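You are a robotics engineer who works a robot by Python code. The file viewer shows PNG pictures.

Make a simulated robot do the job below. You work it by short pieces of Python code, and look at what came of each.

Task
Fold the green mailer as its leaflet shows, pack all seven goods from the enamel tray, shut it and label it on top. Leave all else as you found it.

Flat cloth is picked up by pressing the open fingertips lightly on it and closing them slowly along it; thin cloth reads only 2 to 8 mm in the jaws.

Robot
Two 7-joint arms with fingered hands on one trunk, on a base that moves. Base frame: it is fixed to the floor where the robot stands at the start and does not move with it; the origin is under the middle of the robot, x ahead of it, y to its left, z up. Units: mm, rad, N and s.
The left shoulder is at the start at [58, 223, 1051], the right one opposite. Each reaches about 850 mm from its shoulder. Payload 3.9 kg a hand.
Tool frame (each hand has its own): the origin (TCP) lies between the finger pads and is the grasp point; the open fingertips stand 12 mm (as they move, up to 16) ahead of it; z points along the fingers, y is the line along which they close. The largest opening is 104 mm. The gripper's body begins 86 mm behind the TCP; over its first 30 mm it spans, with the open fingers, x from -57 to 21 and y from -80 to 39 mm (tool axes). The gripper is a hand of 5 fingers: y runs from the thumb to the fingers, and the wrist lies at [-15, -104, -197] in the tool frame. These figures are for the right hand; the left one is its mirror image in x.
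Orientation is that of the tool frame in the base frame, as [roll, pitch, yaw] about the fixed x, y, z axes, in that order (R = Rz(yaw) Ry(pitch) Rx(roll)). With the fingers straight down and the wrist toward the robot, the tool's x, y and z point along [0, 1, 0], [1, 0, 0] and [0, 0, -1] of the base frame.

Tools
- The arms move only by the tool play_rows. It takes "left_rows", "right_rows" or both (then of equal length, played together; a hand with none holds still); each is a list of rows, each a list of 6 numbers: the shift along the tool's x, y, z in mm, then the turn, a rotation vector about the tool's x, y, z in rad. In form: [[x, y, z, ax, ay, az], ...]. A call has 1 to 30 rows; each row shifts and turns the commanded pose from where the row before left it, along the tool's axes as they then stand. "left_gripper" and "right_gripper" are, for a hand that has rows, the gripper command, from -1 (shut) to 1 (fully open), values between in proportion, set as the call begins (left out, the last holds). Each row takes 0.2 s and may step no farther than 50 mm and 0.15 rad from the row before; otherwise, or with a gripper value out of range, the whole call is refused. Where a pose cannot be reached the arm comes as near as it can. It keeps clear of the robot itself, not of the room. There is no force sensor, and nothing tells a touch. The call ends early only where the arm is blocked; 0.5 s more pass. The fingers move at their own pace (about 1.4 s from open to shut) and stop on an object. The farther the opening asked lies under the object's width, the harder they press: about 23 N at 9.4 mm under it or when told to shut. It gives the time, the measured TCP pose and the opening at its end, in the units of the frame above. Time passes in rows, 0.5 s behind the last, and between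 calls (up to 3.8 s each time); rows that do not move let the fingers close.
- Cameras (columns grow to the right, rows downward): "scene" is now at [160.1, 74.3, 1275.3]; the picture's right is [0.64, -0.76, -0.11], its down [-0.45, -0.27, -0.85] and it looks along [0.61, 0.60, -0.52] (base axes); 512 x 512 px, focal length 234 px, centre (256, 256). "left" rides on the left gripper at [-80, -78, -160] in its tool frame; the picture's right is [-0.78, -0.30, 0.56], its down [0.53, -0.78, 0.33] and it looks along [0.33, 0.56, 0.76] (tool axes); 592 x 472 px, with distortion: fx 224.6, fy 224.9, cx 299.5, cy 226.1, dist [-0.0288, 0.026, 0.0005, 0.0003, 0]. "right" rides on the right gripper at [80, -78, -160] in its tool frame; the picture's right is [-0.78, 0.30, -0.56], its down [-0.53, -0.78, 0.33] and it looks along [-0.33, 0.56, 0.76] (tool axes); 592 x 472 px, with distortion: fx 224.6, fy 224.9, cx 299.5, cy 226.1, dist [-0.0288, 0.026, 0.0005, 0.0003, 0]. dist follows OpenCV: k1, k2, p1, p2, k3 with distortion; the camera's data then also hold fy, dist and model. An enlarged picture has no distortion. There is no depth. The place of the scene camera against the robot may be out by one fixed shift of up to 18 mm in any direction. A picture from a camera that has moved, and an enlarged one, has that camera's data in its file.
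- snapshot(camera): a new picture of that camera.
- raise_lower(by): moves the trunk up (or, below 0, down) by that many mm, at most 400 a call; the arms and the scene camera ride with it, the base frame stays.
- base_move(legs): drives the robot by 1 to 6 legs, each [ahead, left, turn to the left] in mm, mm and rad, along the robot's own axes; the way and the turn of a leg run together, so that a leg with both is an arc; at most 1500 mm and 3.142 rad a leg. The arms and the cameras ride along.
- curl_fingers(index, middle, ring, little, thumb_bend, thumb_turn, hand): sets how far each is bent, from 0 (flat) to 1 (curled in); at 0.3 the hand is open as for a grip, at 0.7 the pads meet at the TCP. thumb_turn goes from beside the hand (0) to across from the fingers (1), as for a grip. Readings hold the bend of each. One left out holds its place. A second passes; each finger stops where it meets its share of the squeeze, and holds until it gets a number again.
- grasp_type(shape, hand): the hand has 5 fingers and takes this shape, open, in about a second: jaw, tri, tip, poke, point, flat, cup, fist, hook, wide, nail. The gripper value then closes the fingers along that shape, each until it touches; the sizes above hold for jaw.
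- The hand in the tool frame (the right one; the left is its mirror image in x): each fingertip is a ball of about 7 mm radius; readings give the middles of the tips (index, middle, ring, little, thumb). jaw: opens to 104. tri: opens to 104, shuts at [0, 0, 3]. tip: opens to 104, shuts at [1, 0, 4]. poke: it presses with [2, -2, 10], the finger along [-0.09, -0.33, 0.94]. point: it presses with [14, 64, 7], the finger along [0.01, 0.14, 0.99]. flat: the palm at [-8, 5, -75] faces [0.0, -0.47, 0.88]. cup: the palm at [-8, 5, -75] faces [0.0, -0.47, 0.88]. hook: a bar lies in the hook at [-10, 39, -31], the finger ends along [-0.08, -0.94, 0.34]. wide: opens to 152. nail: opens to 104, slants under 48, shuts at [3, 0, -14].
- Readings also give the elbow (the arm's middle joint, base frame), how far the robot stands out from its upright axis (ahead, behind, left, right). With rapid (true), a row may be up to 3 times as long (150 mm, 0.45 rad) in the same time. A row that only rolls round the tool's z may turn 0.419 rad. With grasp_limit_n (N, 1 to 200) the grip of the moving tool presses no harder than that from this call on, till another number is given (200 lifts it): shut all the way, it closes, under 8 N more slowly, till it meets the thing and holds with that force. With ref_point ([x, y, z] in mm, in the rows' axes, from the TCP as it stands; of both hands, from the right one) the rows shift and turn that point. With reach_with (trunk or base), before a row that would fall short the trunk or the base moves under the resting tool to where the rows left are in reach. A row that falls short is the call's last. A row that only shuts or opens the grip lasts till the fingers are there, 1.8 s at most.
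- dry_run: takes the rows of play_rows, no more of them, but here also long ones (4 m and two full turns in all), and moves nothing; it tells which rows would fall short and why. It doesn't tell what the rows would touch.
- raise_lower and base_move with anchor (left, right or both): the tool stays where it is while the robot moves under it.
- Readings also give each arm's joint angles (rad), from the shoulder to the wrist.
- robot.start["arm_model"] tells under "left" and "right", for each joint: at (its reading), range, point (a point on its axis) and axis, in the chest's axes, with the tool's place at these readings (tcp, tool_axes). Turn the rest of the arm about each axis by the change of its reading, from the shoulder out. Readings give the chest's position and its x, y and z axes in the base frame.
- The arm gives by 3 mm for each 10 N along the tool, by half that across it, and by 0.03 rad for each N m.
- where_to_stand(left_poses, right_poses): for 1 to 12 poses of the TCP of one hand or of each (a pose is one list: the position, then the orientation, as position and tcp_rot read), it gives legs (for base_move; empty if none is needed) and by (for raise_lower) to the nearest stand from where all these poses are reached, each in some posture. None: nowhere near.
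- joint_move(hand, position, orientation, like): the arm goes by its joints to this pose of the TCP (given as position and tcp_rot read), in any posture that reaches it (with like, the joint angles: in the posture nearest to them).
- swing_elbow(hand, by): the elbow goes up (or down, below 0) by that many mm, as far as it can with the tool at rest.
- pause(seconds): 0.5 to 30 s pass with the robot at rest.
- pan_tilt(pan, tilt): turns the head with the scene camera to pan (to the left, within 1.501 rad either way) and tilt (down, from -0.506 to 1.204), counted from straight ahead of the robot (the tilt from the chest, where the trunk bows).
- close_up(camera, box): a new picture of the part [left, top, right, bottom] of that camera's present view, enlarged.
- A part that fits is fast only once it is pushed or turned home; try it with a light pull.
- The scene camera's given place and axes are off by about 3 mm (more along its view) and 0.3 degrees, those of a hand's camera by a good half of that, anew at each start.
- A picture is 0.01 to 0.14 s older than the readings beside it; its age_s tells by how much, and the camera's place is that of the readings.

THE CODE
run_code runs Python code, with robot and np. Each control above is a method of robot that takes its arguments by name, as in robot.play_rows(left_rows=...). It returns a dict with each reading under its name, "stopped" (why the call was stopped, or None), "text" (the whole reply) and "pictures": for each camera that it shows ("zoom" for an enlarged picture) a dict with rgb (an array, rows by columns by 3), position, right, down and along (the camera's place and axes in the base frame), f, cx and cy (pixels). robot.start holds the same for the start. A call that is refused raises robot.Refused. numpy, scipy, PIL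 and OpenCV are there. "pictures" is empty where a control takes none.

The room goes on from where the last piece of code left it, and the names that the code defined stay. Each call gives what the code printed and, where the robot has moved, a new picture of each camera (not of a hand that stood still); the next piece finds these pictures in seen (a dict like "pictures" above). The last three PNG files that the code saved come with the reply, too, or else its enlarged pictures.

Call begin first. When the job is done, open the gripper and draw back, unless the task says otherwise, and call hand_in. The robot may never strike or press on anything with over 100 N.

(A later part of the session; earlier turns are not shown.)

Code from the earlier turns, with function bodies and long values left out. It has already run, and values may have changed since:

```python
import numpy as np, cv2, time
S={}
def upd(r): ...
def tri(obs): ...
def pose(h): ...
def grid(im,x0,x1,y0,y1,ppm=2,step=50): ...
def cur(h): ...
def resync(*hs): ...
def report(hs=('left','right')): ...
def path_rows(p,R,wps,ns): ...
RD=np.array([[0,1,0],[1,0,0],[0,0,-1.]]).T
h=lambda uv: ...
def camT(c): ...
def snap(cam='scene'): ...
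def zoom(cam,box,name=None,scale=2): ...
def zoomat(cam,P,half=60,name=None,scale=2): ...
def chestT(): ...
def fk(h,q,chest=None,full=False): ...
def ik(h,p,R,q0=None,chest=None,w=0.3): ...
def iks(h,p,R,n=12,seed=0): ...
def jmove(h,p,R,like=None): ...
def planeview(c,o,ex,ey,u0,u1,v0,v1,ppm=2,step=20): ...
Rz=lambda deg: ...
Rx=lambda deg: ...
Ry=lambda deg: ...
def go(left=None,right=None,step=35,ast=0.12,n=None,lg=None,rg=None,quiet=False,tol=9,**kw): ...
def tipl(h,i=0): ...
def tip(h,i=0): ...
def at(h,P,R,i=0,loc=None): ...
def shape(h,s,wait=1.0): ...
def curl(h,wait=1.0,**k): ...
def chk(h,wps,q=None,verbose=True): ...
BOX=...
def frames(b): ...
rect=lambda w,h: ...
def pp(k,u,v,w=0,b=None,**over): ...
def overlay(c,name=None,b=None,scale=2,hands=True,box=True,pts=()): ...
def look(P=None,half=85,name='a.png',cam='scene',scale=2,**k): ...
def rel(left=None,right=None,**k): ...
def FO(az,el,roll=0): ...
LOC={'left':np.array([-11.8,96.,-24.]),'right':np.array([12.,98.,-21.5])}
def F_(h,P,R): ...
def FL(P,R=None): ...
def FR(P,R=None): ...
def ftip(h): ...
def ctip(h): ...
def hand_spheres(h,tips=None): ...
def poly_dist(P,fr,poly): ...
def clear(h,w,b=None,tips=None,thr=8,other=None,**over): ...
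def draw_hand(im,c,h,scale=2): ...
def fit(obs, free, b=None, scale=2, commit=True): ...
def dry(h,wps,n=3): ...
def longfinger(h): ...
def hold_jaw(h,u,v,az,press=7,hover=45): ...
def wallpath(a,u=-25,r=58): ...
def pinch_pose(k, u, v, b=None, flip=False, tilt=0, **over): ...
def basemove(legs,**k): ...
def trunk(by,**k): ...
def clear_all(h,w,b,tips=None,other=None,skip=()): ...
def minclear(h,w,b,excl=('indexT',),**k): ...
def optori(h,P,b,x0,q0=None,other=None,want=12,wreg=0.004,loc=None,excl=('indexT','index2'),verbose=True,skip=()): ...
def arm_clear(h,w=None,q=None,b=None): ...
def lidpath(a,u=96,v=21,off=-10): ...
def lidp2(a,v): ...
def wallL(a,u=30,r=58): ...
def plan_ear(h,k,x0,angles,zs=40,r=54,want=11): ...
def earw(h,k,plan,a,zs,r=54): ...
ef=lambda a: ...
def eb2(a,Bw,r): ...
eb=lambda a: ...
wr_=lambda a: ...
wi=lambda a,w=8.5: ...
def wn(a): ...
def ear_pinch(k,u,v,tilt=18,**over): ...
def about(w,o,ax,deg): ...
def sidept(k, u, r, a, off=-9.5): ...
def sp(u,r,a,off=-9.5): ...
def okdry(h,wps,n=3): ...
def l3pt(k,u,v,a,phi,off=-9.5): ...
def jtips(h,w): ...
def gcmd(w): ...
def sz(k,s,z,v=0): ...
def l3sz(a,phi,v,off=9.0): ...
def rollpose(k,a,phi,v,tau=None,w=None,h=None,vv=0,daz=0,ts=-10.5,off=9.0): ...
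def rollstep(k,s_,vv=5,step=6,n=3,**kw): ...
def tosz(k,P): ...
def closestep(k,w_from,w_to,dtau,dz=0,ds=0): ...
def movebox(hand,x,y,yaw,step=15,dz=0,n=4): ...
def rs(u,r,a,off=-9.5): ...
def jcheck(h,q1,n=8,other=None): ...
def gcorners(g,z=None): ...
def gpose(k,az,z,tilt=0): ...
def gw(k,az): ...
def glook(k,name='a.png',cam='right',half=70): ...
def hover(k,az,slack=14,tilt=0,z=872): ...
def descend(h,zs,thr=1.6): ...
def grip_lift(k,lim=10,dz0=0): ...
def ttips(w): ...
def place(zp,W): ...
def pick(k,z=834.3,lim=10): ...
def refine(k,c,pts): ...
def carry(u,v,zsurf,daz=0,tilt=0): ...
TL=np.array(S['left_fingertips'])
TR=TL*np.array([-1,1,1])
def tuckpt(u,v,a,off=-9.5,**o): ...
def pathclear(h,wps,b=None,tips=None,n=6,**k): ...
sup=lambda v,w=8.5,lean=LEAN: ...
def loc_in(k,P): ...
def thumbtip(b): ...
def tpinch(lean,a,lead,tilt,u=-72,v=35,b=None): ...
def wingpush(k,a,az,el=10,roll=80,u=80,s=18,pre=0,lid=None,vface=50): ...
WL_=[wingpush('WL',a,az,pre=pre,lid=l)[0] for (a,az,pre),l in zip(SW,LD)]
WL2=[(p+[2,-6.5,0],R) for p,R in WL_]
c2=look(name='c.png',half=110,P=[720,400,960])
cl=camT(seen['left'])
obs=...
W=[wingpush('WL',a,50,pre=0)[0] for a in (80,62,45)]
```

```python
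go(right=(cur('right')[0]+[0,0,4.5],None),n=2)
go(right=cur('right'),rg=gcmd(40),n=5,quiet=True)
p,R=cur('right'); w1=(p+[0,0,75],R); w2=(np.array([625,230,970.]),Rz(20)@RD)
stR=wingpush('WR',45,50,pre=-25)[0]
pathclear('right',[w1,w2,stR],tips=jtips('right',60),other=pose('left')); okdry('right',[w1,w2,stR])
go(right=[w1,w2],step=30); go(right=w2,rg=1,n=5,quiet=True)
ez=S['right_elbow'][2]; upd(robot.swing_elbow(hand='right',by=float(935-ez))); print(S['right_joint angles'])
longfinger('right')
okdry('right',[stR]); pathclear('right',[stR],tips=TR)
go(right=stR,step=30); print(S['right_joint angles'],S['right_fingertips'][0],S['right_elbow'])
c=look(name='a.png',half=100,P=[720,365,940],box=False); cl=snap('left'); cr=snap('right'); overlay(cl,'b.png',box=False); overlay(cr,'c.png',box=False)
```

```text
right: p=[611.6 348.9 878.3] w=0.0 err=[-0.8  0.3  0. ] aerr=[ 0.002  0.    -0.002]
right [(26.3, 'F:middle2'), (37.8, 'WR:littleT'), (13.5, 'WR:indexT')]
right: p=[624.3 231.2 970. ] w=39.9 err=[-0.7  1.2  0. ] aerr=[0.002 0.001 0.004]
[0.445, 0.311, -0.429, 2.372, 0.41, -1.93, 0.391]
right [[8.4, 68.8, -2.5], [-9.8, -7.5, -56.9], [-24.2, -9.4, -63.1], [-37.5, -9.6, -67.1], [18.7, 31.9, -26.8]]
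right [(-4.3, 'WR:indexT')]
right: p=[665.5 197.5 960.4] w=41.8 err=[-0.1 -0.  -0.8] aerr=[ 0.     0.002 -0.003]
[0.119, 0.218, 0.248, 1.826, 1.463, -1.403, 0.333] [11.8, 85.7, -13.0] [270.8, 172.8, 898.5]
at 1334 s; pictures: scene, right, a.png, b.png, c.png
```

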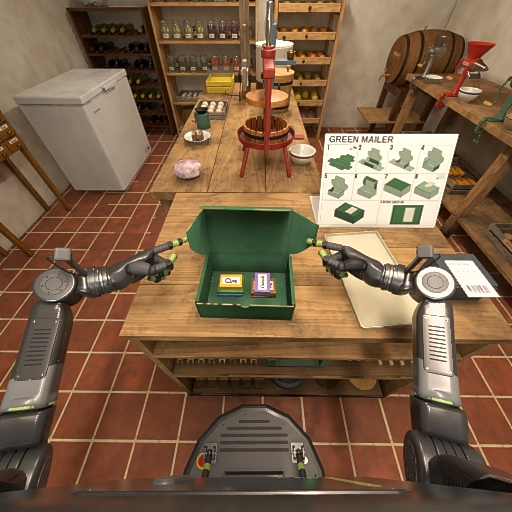

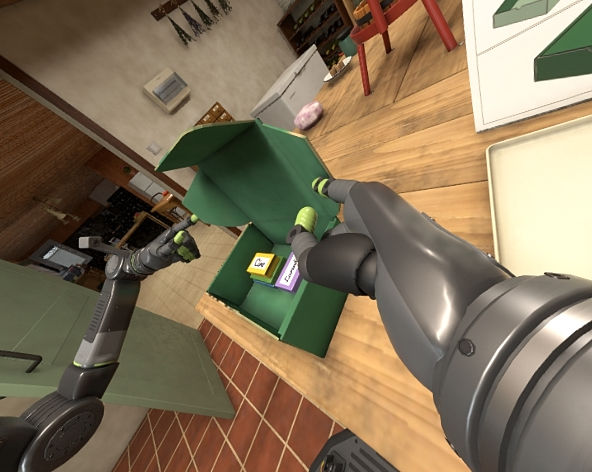

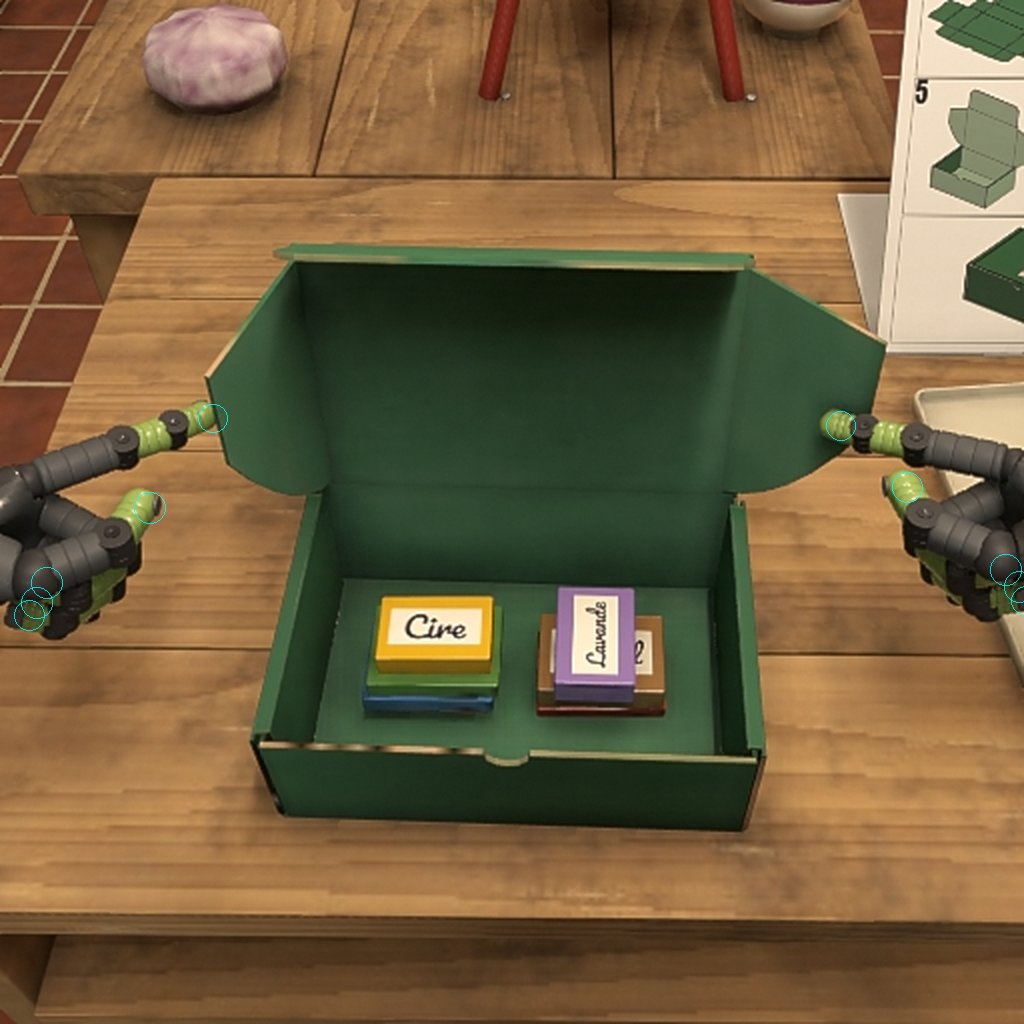

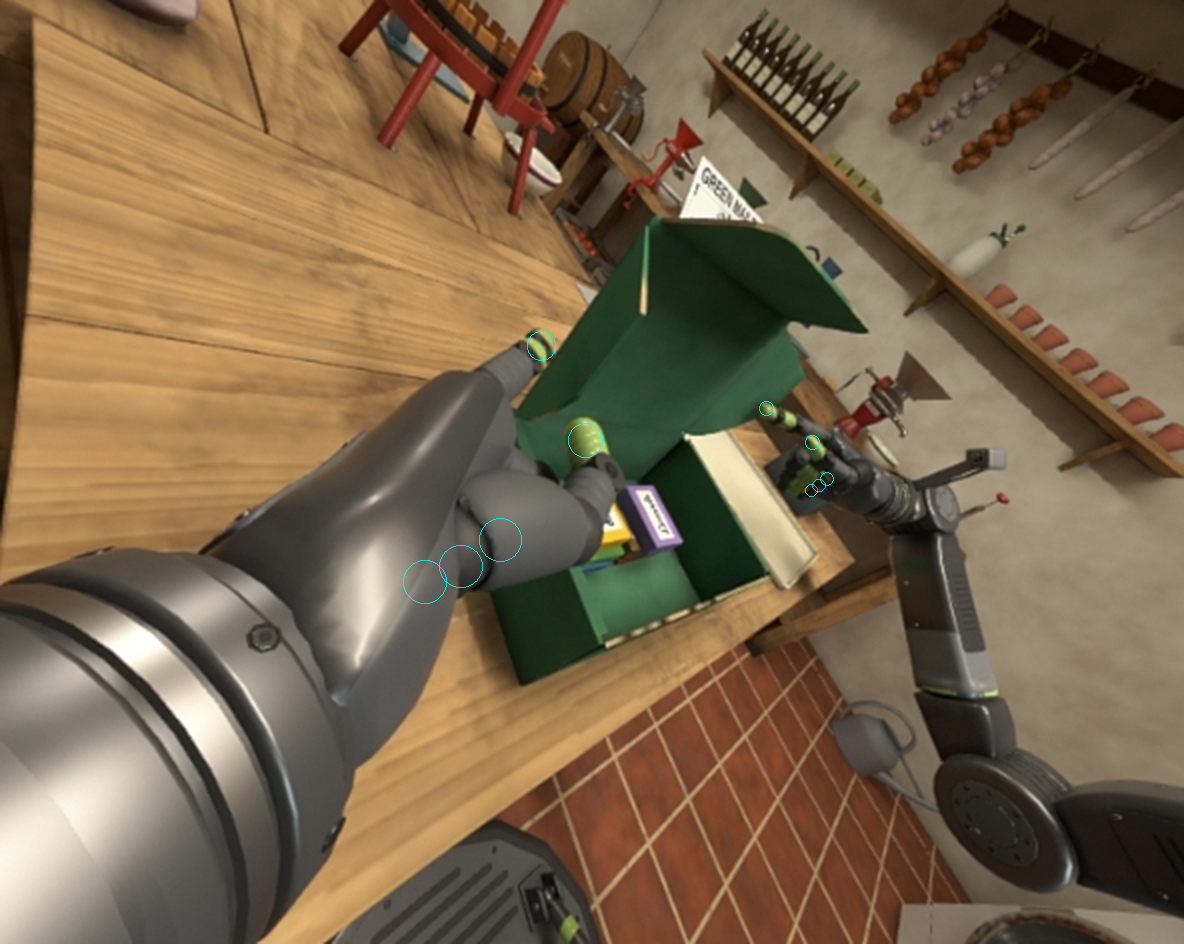

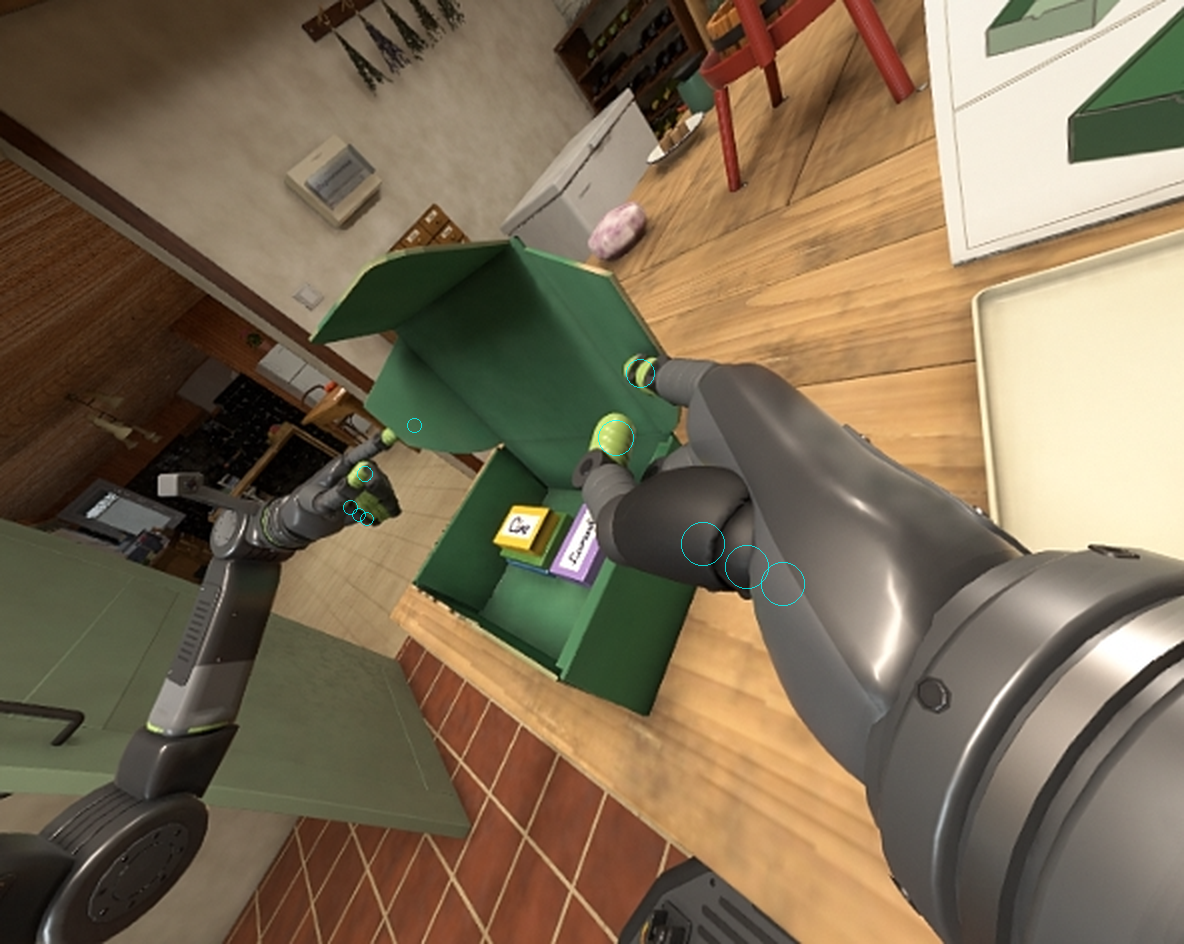

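```python
def safe(h,wps,tips=None,lim=3,**k):
    o=pathclear(h,wps,tips=tips,**k)
    if min(x[0] for x in o)<lim: raise RuntimeError('clearance')
    okdry(h,wps)
p,R=cur('right')
w1=(p+[-30,8,0],R); w2=(p+[-62,0,0],R); w3=(p+[-62,-45,0],R)
okdry('right',[w1,w2,w3]); go(right=[w1,w2,w3],step=12)
curl('right',index=0,wait=1.0); print(S['right_fingertips'][0])
c=look(name='a.png',half=100,P=[720,365,940],box=False); cl=snap('left'); cr=snap('right'); overlay(cl,'b.png',box=False); overlay(cr,'c.png',box=False)
```

```text
right: p=[602.  152.8 960.1] w=50.5 err=[-1.6  0.2 -1.1] aerr=[ 0.     0.001 -0.003]
[11.4, 95.6, -25.2]
at 1338 s; pictures: scene, right, a.png, b.png, c.png
```

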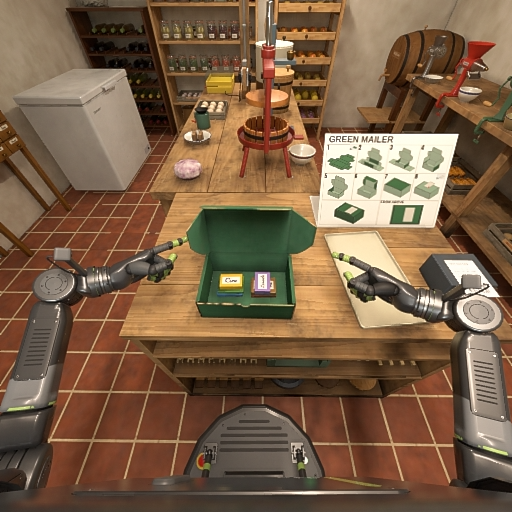

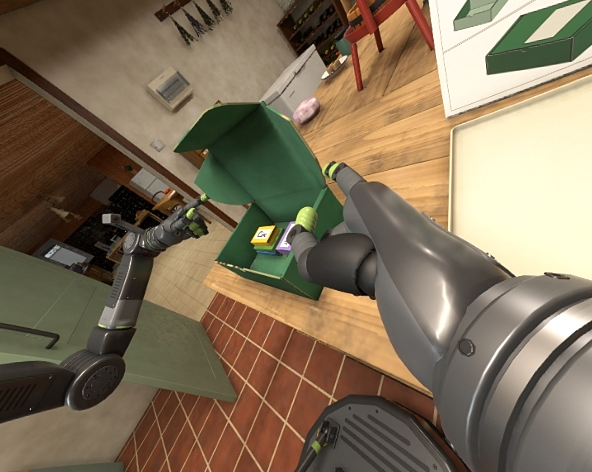

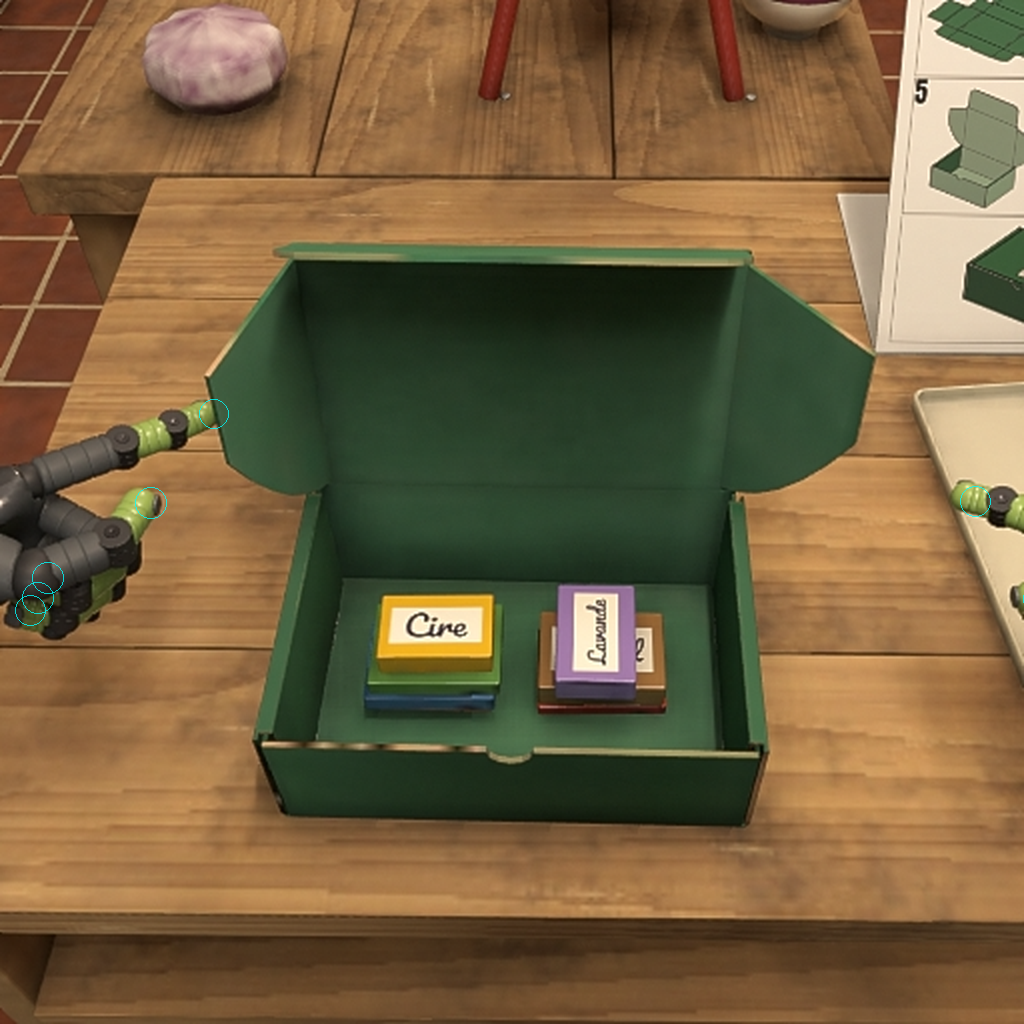

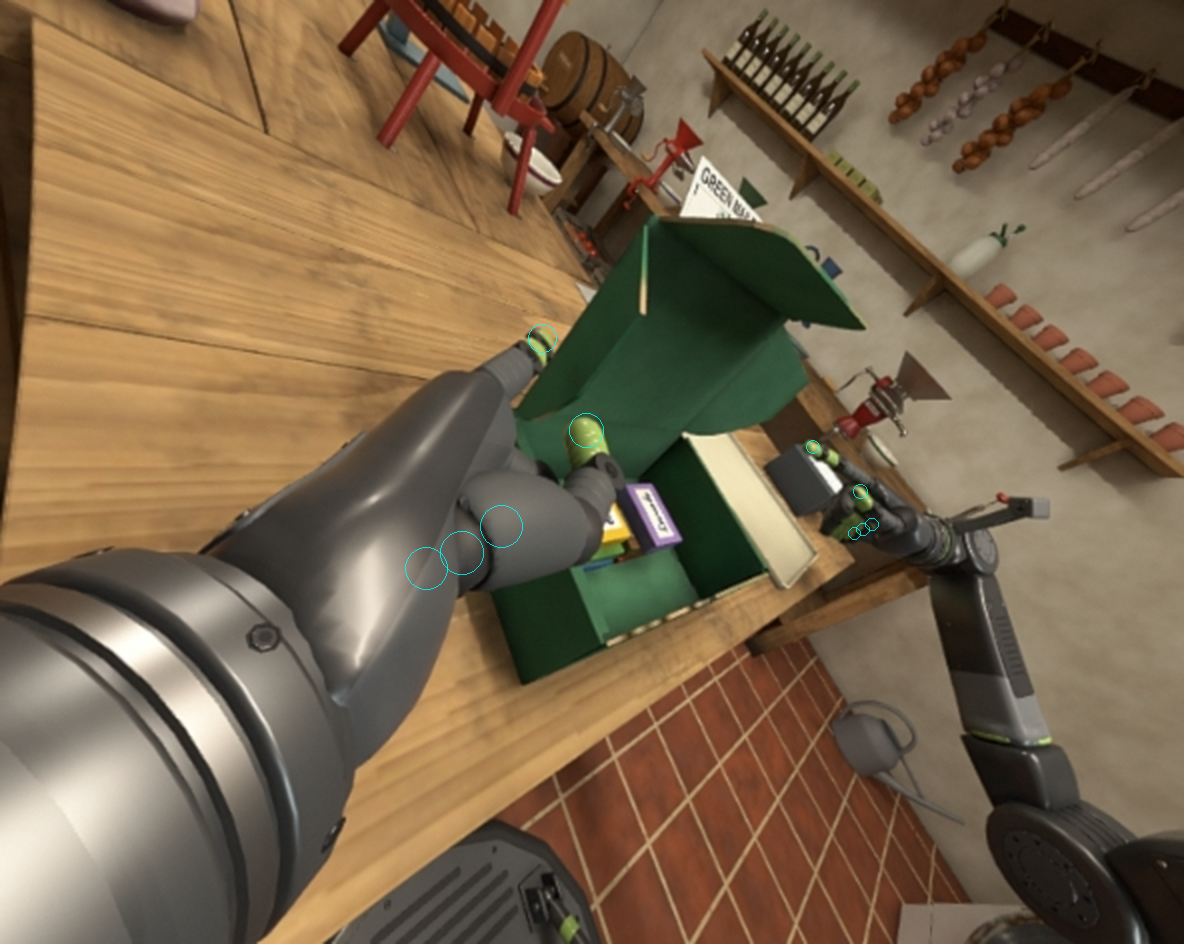

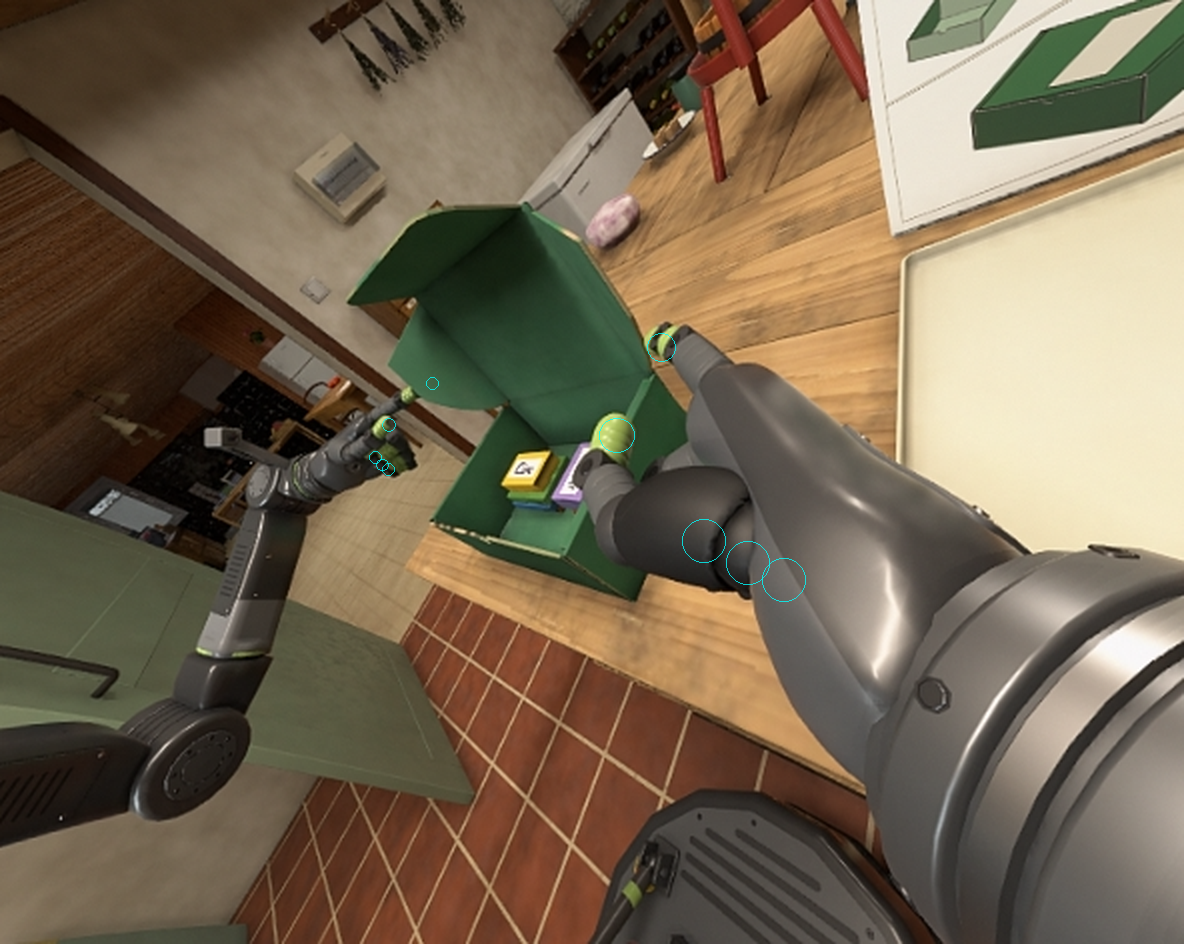

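```python
obs=[(c,(206,378),'WL',119,68.5),(c,(226,462),'WL',65,68.5),(c,(874,355),'WR',119,68.5),(c,(856,443),'WR',65,68.5),(c,(291,244),'lid',107.5,148.5),(c,(751,251),'lid',-107.5,148.5),(c,(279,253),'tuck',97,67),(c,(745,261),'tuck',-97,67),
(c,(286,814),'base',116.2,-77.2),(c,(744,825),'base',-116.2,-77.2),(c,(261,744),'F',116.2,78.5),(c,(760,755),'F',-116.2,78.5),(c,(307,497),'L',78,78.5),(c,(744,503),'R',78,78.5),(c,(734,492),'B',-116.2,76.5),
(cl,(862,327),'tuck',-97,67),(cl,(643,313),'WL',119,68.5),(cl,(523,684),'base',119,-77.2),(cl,(808,380),'WR',119,68.5),(cl,(763,575),'F',-116.2,78.5),
(cr,(350,302),'tuck',97,67),(cr,(389,366),'WL',119,68.5),(cr,(635,599),'base',-119,-77.2),(cr,(580,238),'WR',119,68.5),(cr,(524,203),'lid',-107.5,148.5)]
fit(obs,['x','y','yaw','lid','tuck','WL','WR','F','B'])
overlay(c,'a.png')
def wface(k,a,lid,az=55,el=12,roll=80,u=104,v=43,off=8.0,dy=0):
    h='right' if k=='WR' else 'left'; sg=1 if k=='WR' else -1
    P=pp(k,u,v,-off,**{k:a,'lid':lid})+[0,dy,0]
    return at(h,P,FO(sg*az+BOX['yaw'],el,sg*roll),loc=LOC[h])
ql=qr=None
for l in (-3,15,35,50,60):
    b=dict(BOX,lid=l,WL=95,WR=95); wl=wface('WL',95,l); wr=wface('WR',95,l)
    ql,el_=ik('left',*wl,ql); qr,er_=ik('right',*wr,qr)
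    print(l,wl[0].round(),'%.1f %.1f'%(el_,er_),ql.round(2),qr.round(2)); print('    ',minclear('left',wl,b,excl=('indexT','index2')),minclear('right',wr,b,excl=('indexT','index2'))[:1],minclear('left',wl,b,excl=(),skip=('WL',))[:1])
```

```text
{'x': 692.06, 'y': 363.47, 'yaw': -1.27, 'lid': -2.79, 'tuck': 60.97, 'WL': 63.2, 'WR': 31.45, 'F': 88.58, 'B': 85.41} res mm [1.7 2.9 0.9 0.5 2.4 2.6 0.2 0.8 2.6 1.7 0.7 0.9 4.6 3.7 0.7 4.1 4.  3.  3.2 7.7 5.  1.8 3.2 4.4 7.1]
-3 [650. 484. 994.] 0.0 0.0 [ 0.17  0.44  0.08  1.85  1.64 -1.33  0.42] [ 0.15  0.25  0.11  1.96  1.42 -1.38  0.5 ]
     [(36.6, 'WL:index1'), (69.3, 'lid:index1'), (73.1, 'tuck:index1')] [(36.6, 'WR:index1')] [(35.2, 'lid:indexT')]
15 [618. 485. 980.] 0.0 0.0 [ 0.05  0.44  0.12  1.93  1.65 -1.32  0.39] [ 0.03  0.24  0.14  2.04  1.43 -1.38  0.47]
     [(36.4, 'WL:index1'), (66.9, 'L2:ring1'), (66.9, 'L:ring1')] [(36.4, 'WR:index1')] [(35.3, 'lid:indexT')]
35 [589. 486. 953.] 0.0 0.0 [-0.07  0.42  0.15  1.96  1.66 -1.32  0.31] [-0.09  0.22  0.16  2.07  1.45 -1.36  0.38]
     [(36.0, 'WL:index1'), (46.0, 'L2:ring1'), (46.0, 'L:ring1')] [(36.0, 'WR:index1')] [(35.6, 'lid:indexT')]
50 [575. 486. 928.] 0.0 0.0 [-0.13  0.4   0.16  1.94  1.67 -1.31  0.22] [-0.16  0.2   0.16  2.05  1.46 -1.34  0.29]
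     [(33.0, 'L:middle1'), (34.0, 'L2:middle1'), (35.1, 'F:middle1')] [(32.8, 'R:middle1')] [(32.6, 'L2:indexT')]
60 [569. 486. 909.] 0.0 0.0 [-0.16  0.38  0.16  1.91  1.67 -1.31  0.16] [-0.19  0.19  0.16  2.01  1.46 -1.33  0.22]
     [(26.3, 'L:thumbT'), (27.3, 'F:thumbT'), (27.8, 'L2:thumbT')] [(26.3, 'R:middle1')] [(13.8, 'L2:indexT')]
at 1338 s; pictures: a.png
```

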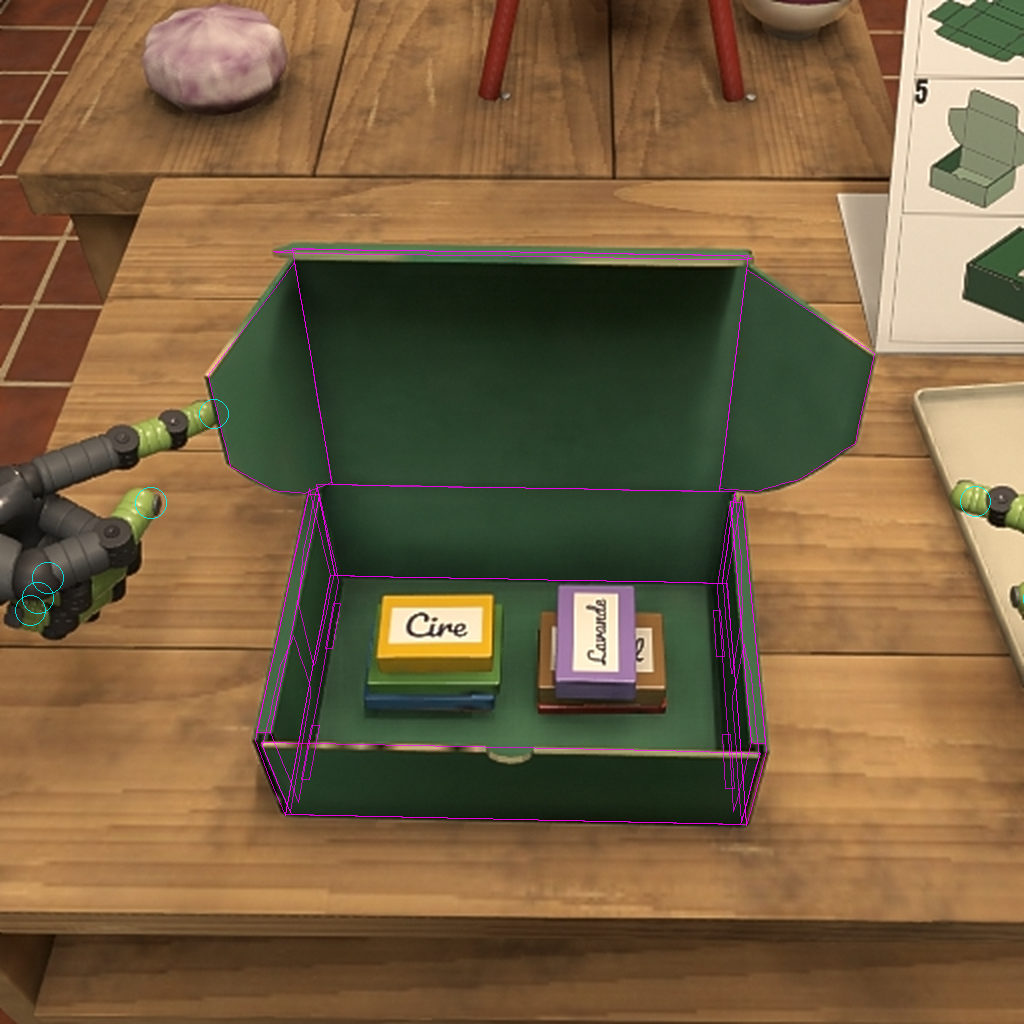

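```python
L0=-2
def wedge(a,az,pre): return wingpush('WR',a,az,el=12,u=107,s=22,pre=pre,lid=L0)[0]
p,R=cur('right')
r0=wedge(31,36,-14); ra=(r0[0]+[-20,-25,0],r0[1])
safe('right',[ra,r0],tips=TR)
p,R=cur('left'); l0=wface('WL',63,L0,off=16); la=(l0[0]+[5,12,0],l0[1])
safe('left',[(p+[3,10,0],R),la,l0],tips=TL)
go(left=[(p+[3,10,0],R),la,l0],right=[ra,ra,r0],step=22)
print(loc_in('WL',tip('left')),loc_in('WR',tip('right')))
c=look(name='a.png',half=100,P=[720,365,940])
```

```text
right [(27.0, 'WR:indexT'), (15.4, 'WR:index2')]
left [(16.1, 'WL:indexT'), (22.3, 'WL:indexT'), (9.4, 'WL:indexT')]
left: p=[662.2 513.8 991. ] w=51.4 err=[ 1.  -0.  -1.5] aerr=[-0.003  0.002  0.005]
right: p=[685.2 216.3 991.9] w=50.5 err=[1.1 0.3 0.5] aerr=[ 0.005 -0.     0.003]
[102.1  42.5 -18.6] [106.4  58.1 -29.5]
at 1340 s; pictures: scene, right, left, a.png
```

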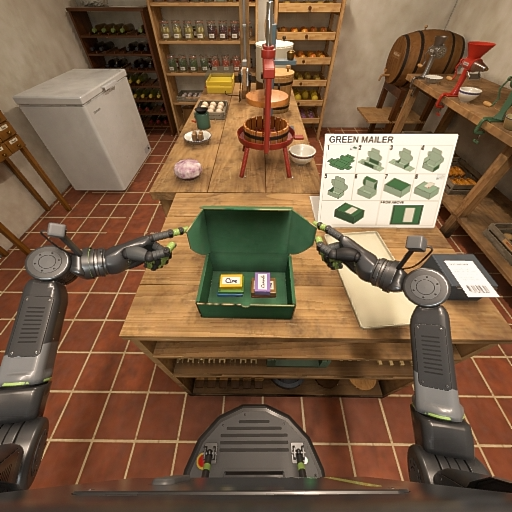

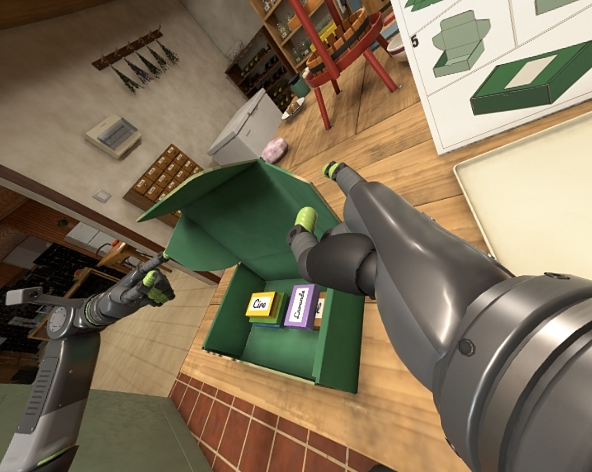

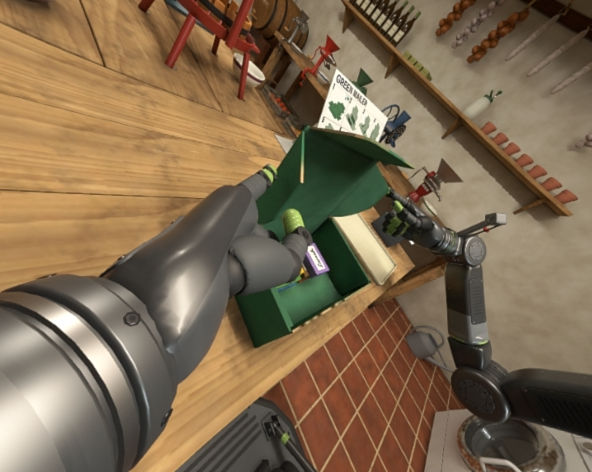

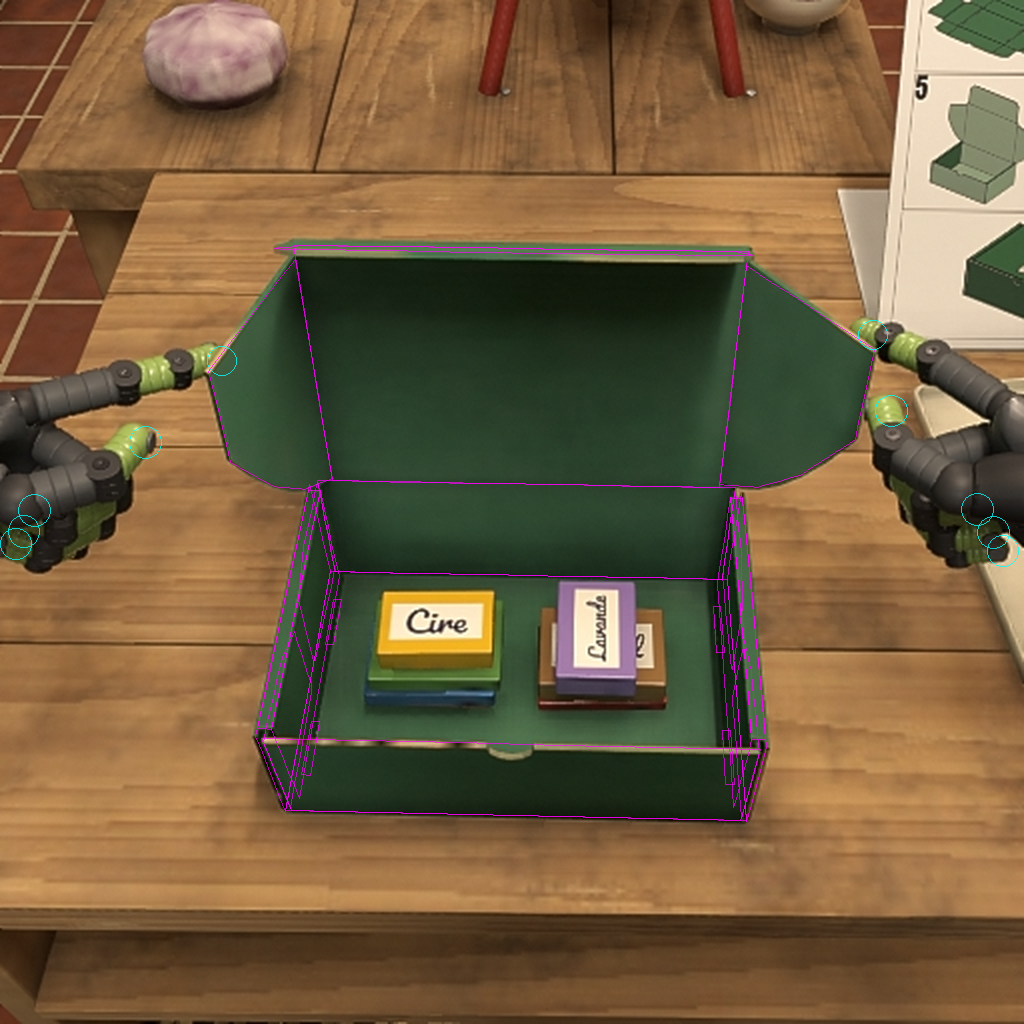

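```python
RR=[wedge(31,36,0),wedge(42,36,1),wedge(53,36,2),wface('WR',66,L0,az=42,v=46,off=7)]
LL_=[wface('WL',63,L0,off=8),wface('WL',73,L0,off=7),wface('WL',81,L0,off=6),wface('WL',86,L0,off=6)]
okdry('right',RR); okdry('left',LL_)
go(left=LL_,right=RR,step=5)
BOX.update(WL=86,WR=66,lid=L0)
c=look(name='a.png',half=100,P=[720,365,940])
```

```text
left: p=[649.4 490.6 994.3] w=53.9 err=[0.  1.3 0.5] aerr=[-0.003  0.002  0.006]
right: p=[648.6 246.  993.4] w=52.5 err=[0.7 0.1 0. ] aerr=[ 0.005  0.003 -0.005]
at 1344 s; pictures: scene, right, left, a.png
```

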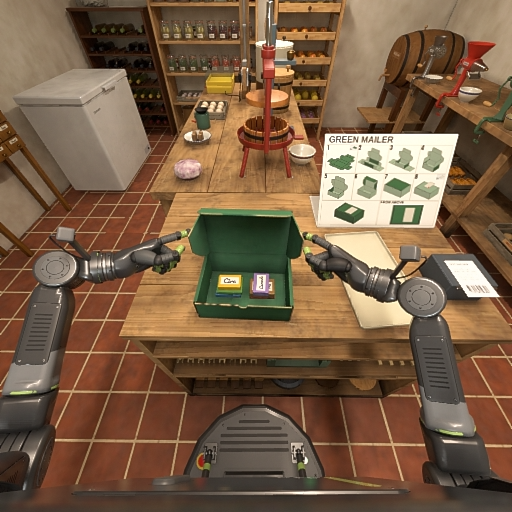

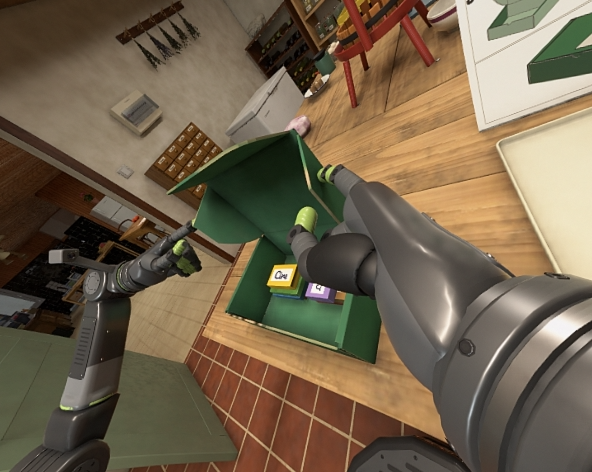

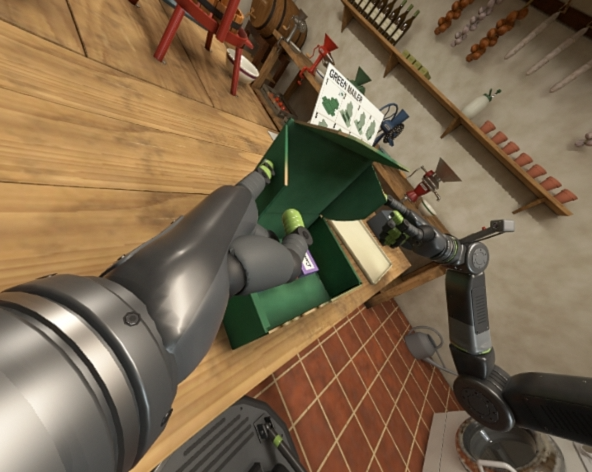

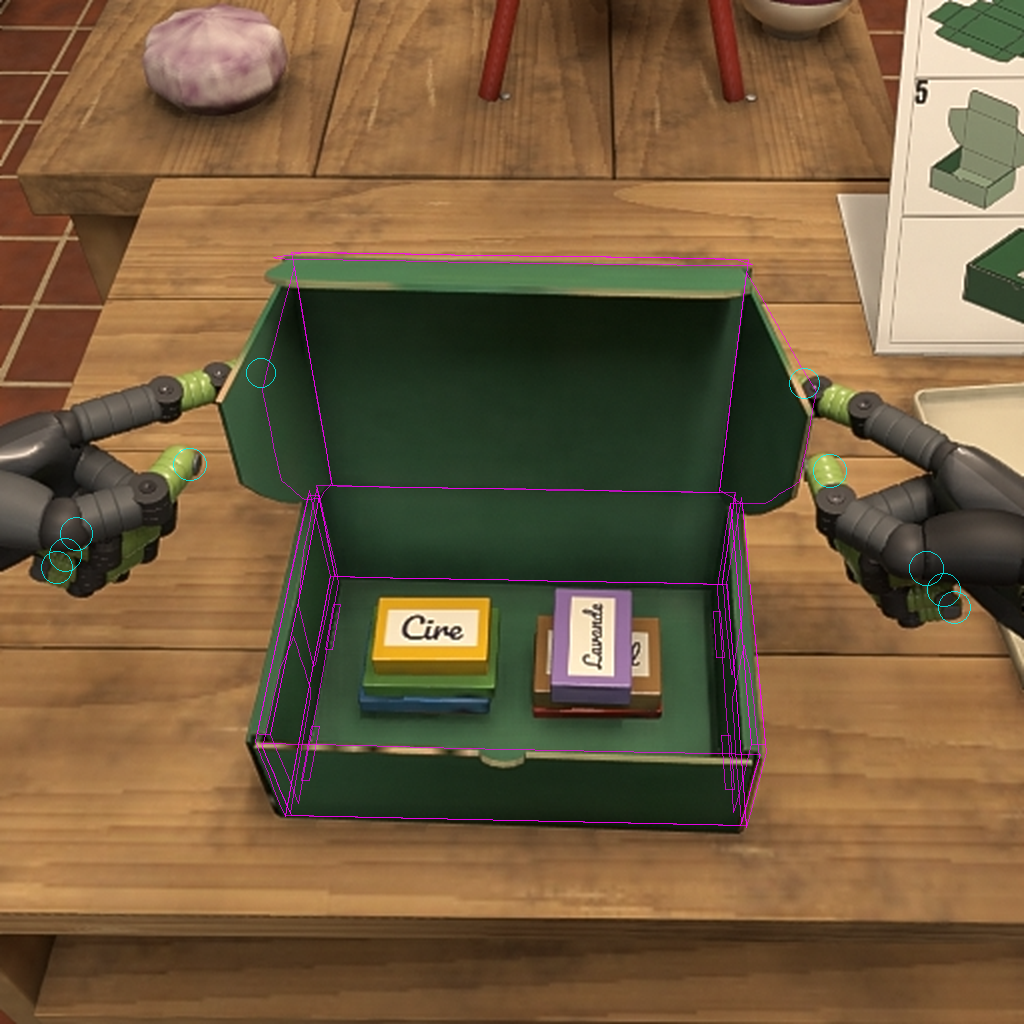

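```python
cl=camT(seen['left']); cr=camT(seen['right'])
obs=[(c,(219,402),'WL',119,68.5),(c,(240,483),'WL',65,68.5),(c,(810,414),'WR',119,68.5),(c,(795,497),'WR',65,68.5),(c,(285,257),'lid',107.5,148.5),(c,(752,268),'lid',-107.5,148.5),(c,(269,277),'tuck',97,67),(c,(744,290),'tuck',-97,67),
(c,(279,814),'base',116.2,-77.2),(c,(740,831),'base',-116.2,-77.2),(c,(253,744),'F',116.2,78.5),(c,(755,763),'F',-116.2,78.5),
(cl,(2*286,2*185),'WL',119,68.5),(cl,(2*233,2*349),'base',119,-77.2),(cr,(2*311,2*188),'WR',119,68.5),(cr,(2*193,2*223),'WL',119,68.5),(cr,(2*375,2*362),'base',-119,-77.2)]
fit(obs,['x','y','yaw','lid','tuck','WL','WR'])
print(loc_in('WL',tip('left')),loc_in('WR',tip('right')),S['left_fingertips'][0],S['right_fingertips'][0])
z=zoomat('left',tip('left'),45); overlay(z,'a.png'); z=zoomat('right',tip('right'),45); overlay(z,'b.png')
```

```text
{'x': 691.69, 'y': 365.15, 'yaw': -2.09, 'lid': 1.0, 'tuck': 61.42, 'WL': 71.09, 'WR': 67.32} res mm [2.2 2.  1.5 0.5 2.2 1.9 1.7 0.6 3.8 2.5 1.8 2.2 3.8 4.  1.1 5.9 2.8]
[107.7  36.   -1.6] [105.4  37.  -15.6] [-11.9, 99.7, -28.5] [10.8, 98.4, -26.4]
at 1344 s; pictures: a.png, b.png
```

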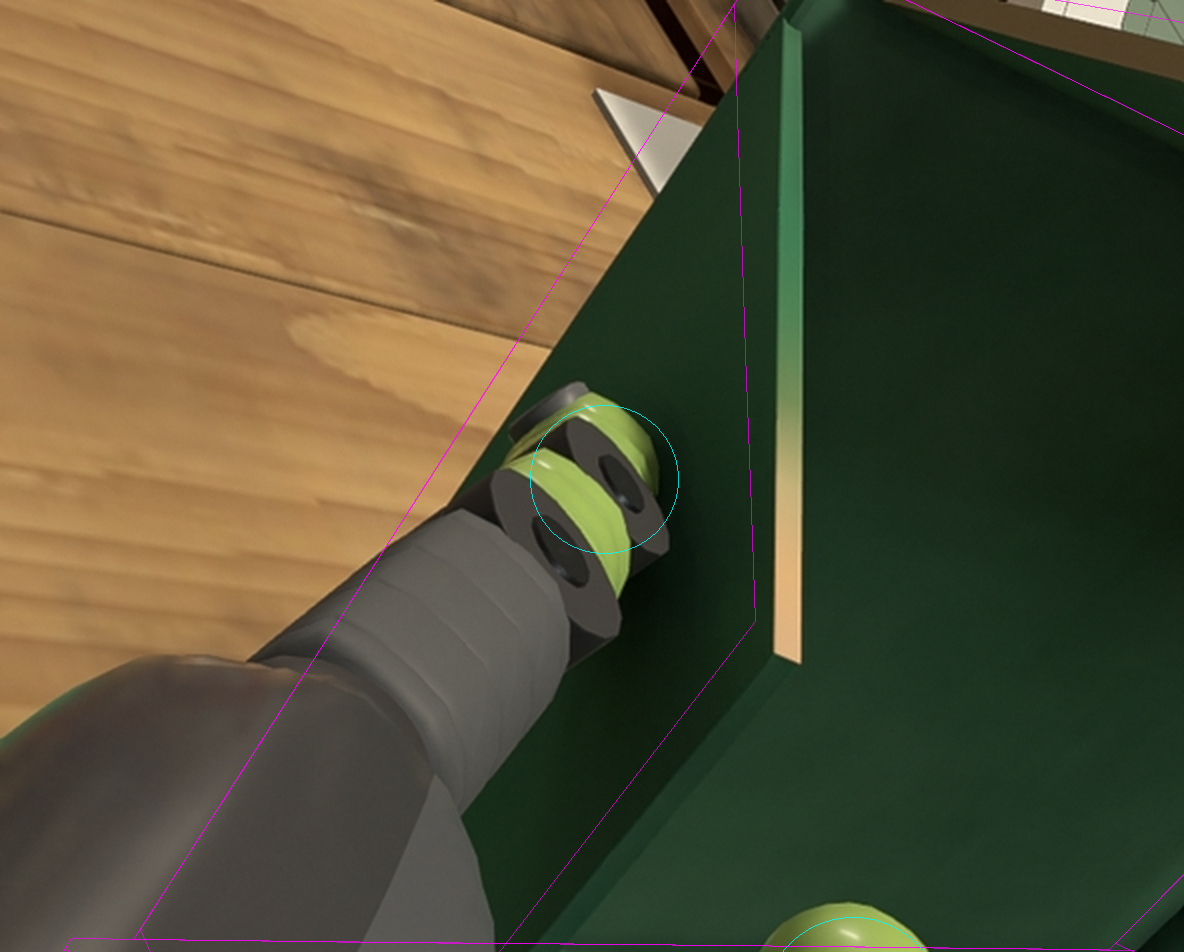

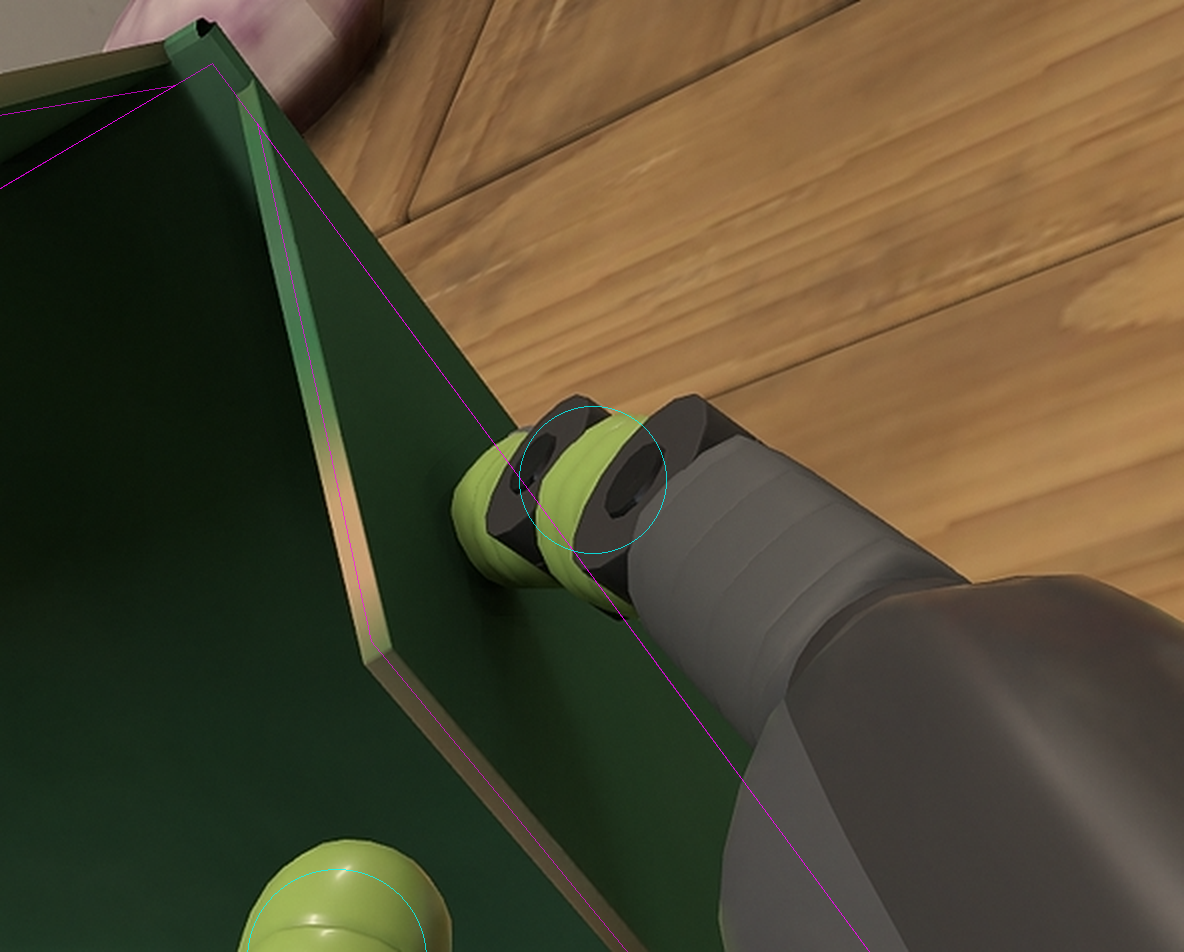

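```python
def tipcmd(h): p,R=cur(h); return p+R@LOC[h]
cL=loc_in('WL',tipcmd('left')); cR=loc_in('WR',tipcmd('right')); print(cL,cR)
def wf(k,a,lid,az=55):
    cc=cL if k=='WL' else cR
    return wface(k,a,lid,az=az,u=cc[0],v=cc[1]+2,off=-cc[2]-1.5)
LL_=[wf('WL',a,1.5) for a in (80,88,94)]; RR=[wf('WR',a,1.5,az) for a,az in ((78,47),(87,52),(94,55))]
okdry('right',RR); okdry('left',LL_)
go(left=LL_,right=RR,step=4)
BOX.update(WL=94,WR=94,lid=1.5)
c=look(name='a.png',half=100,P=[720,365,940])
```

```text
[106.   38.8   4.8] [106.1  38.9 -11.9]
left: p=[646.1 474.5 992.9] w=50.7 err=[ 0.2  0.9 -0.7] aerr=[-0.005  0.004  0.01 ]
right: p=[636.4 243.5 992.2] w=55.9 err=[ 0.1 -0.2 -1.6] aerr=[ 0.004  0.    -0.009]
at 1346 s; pictures: scene, right, left, a.png
```

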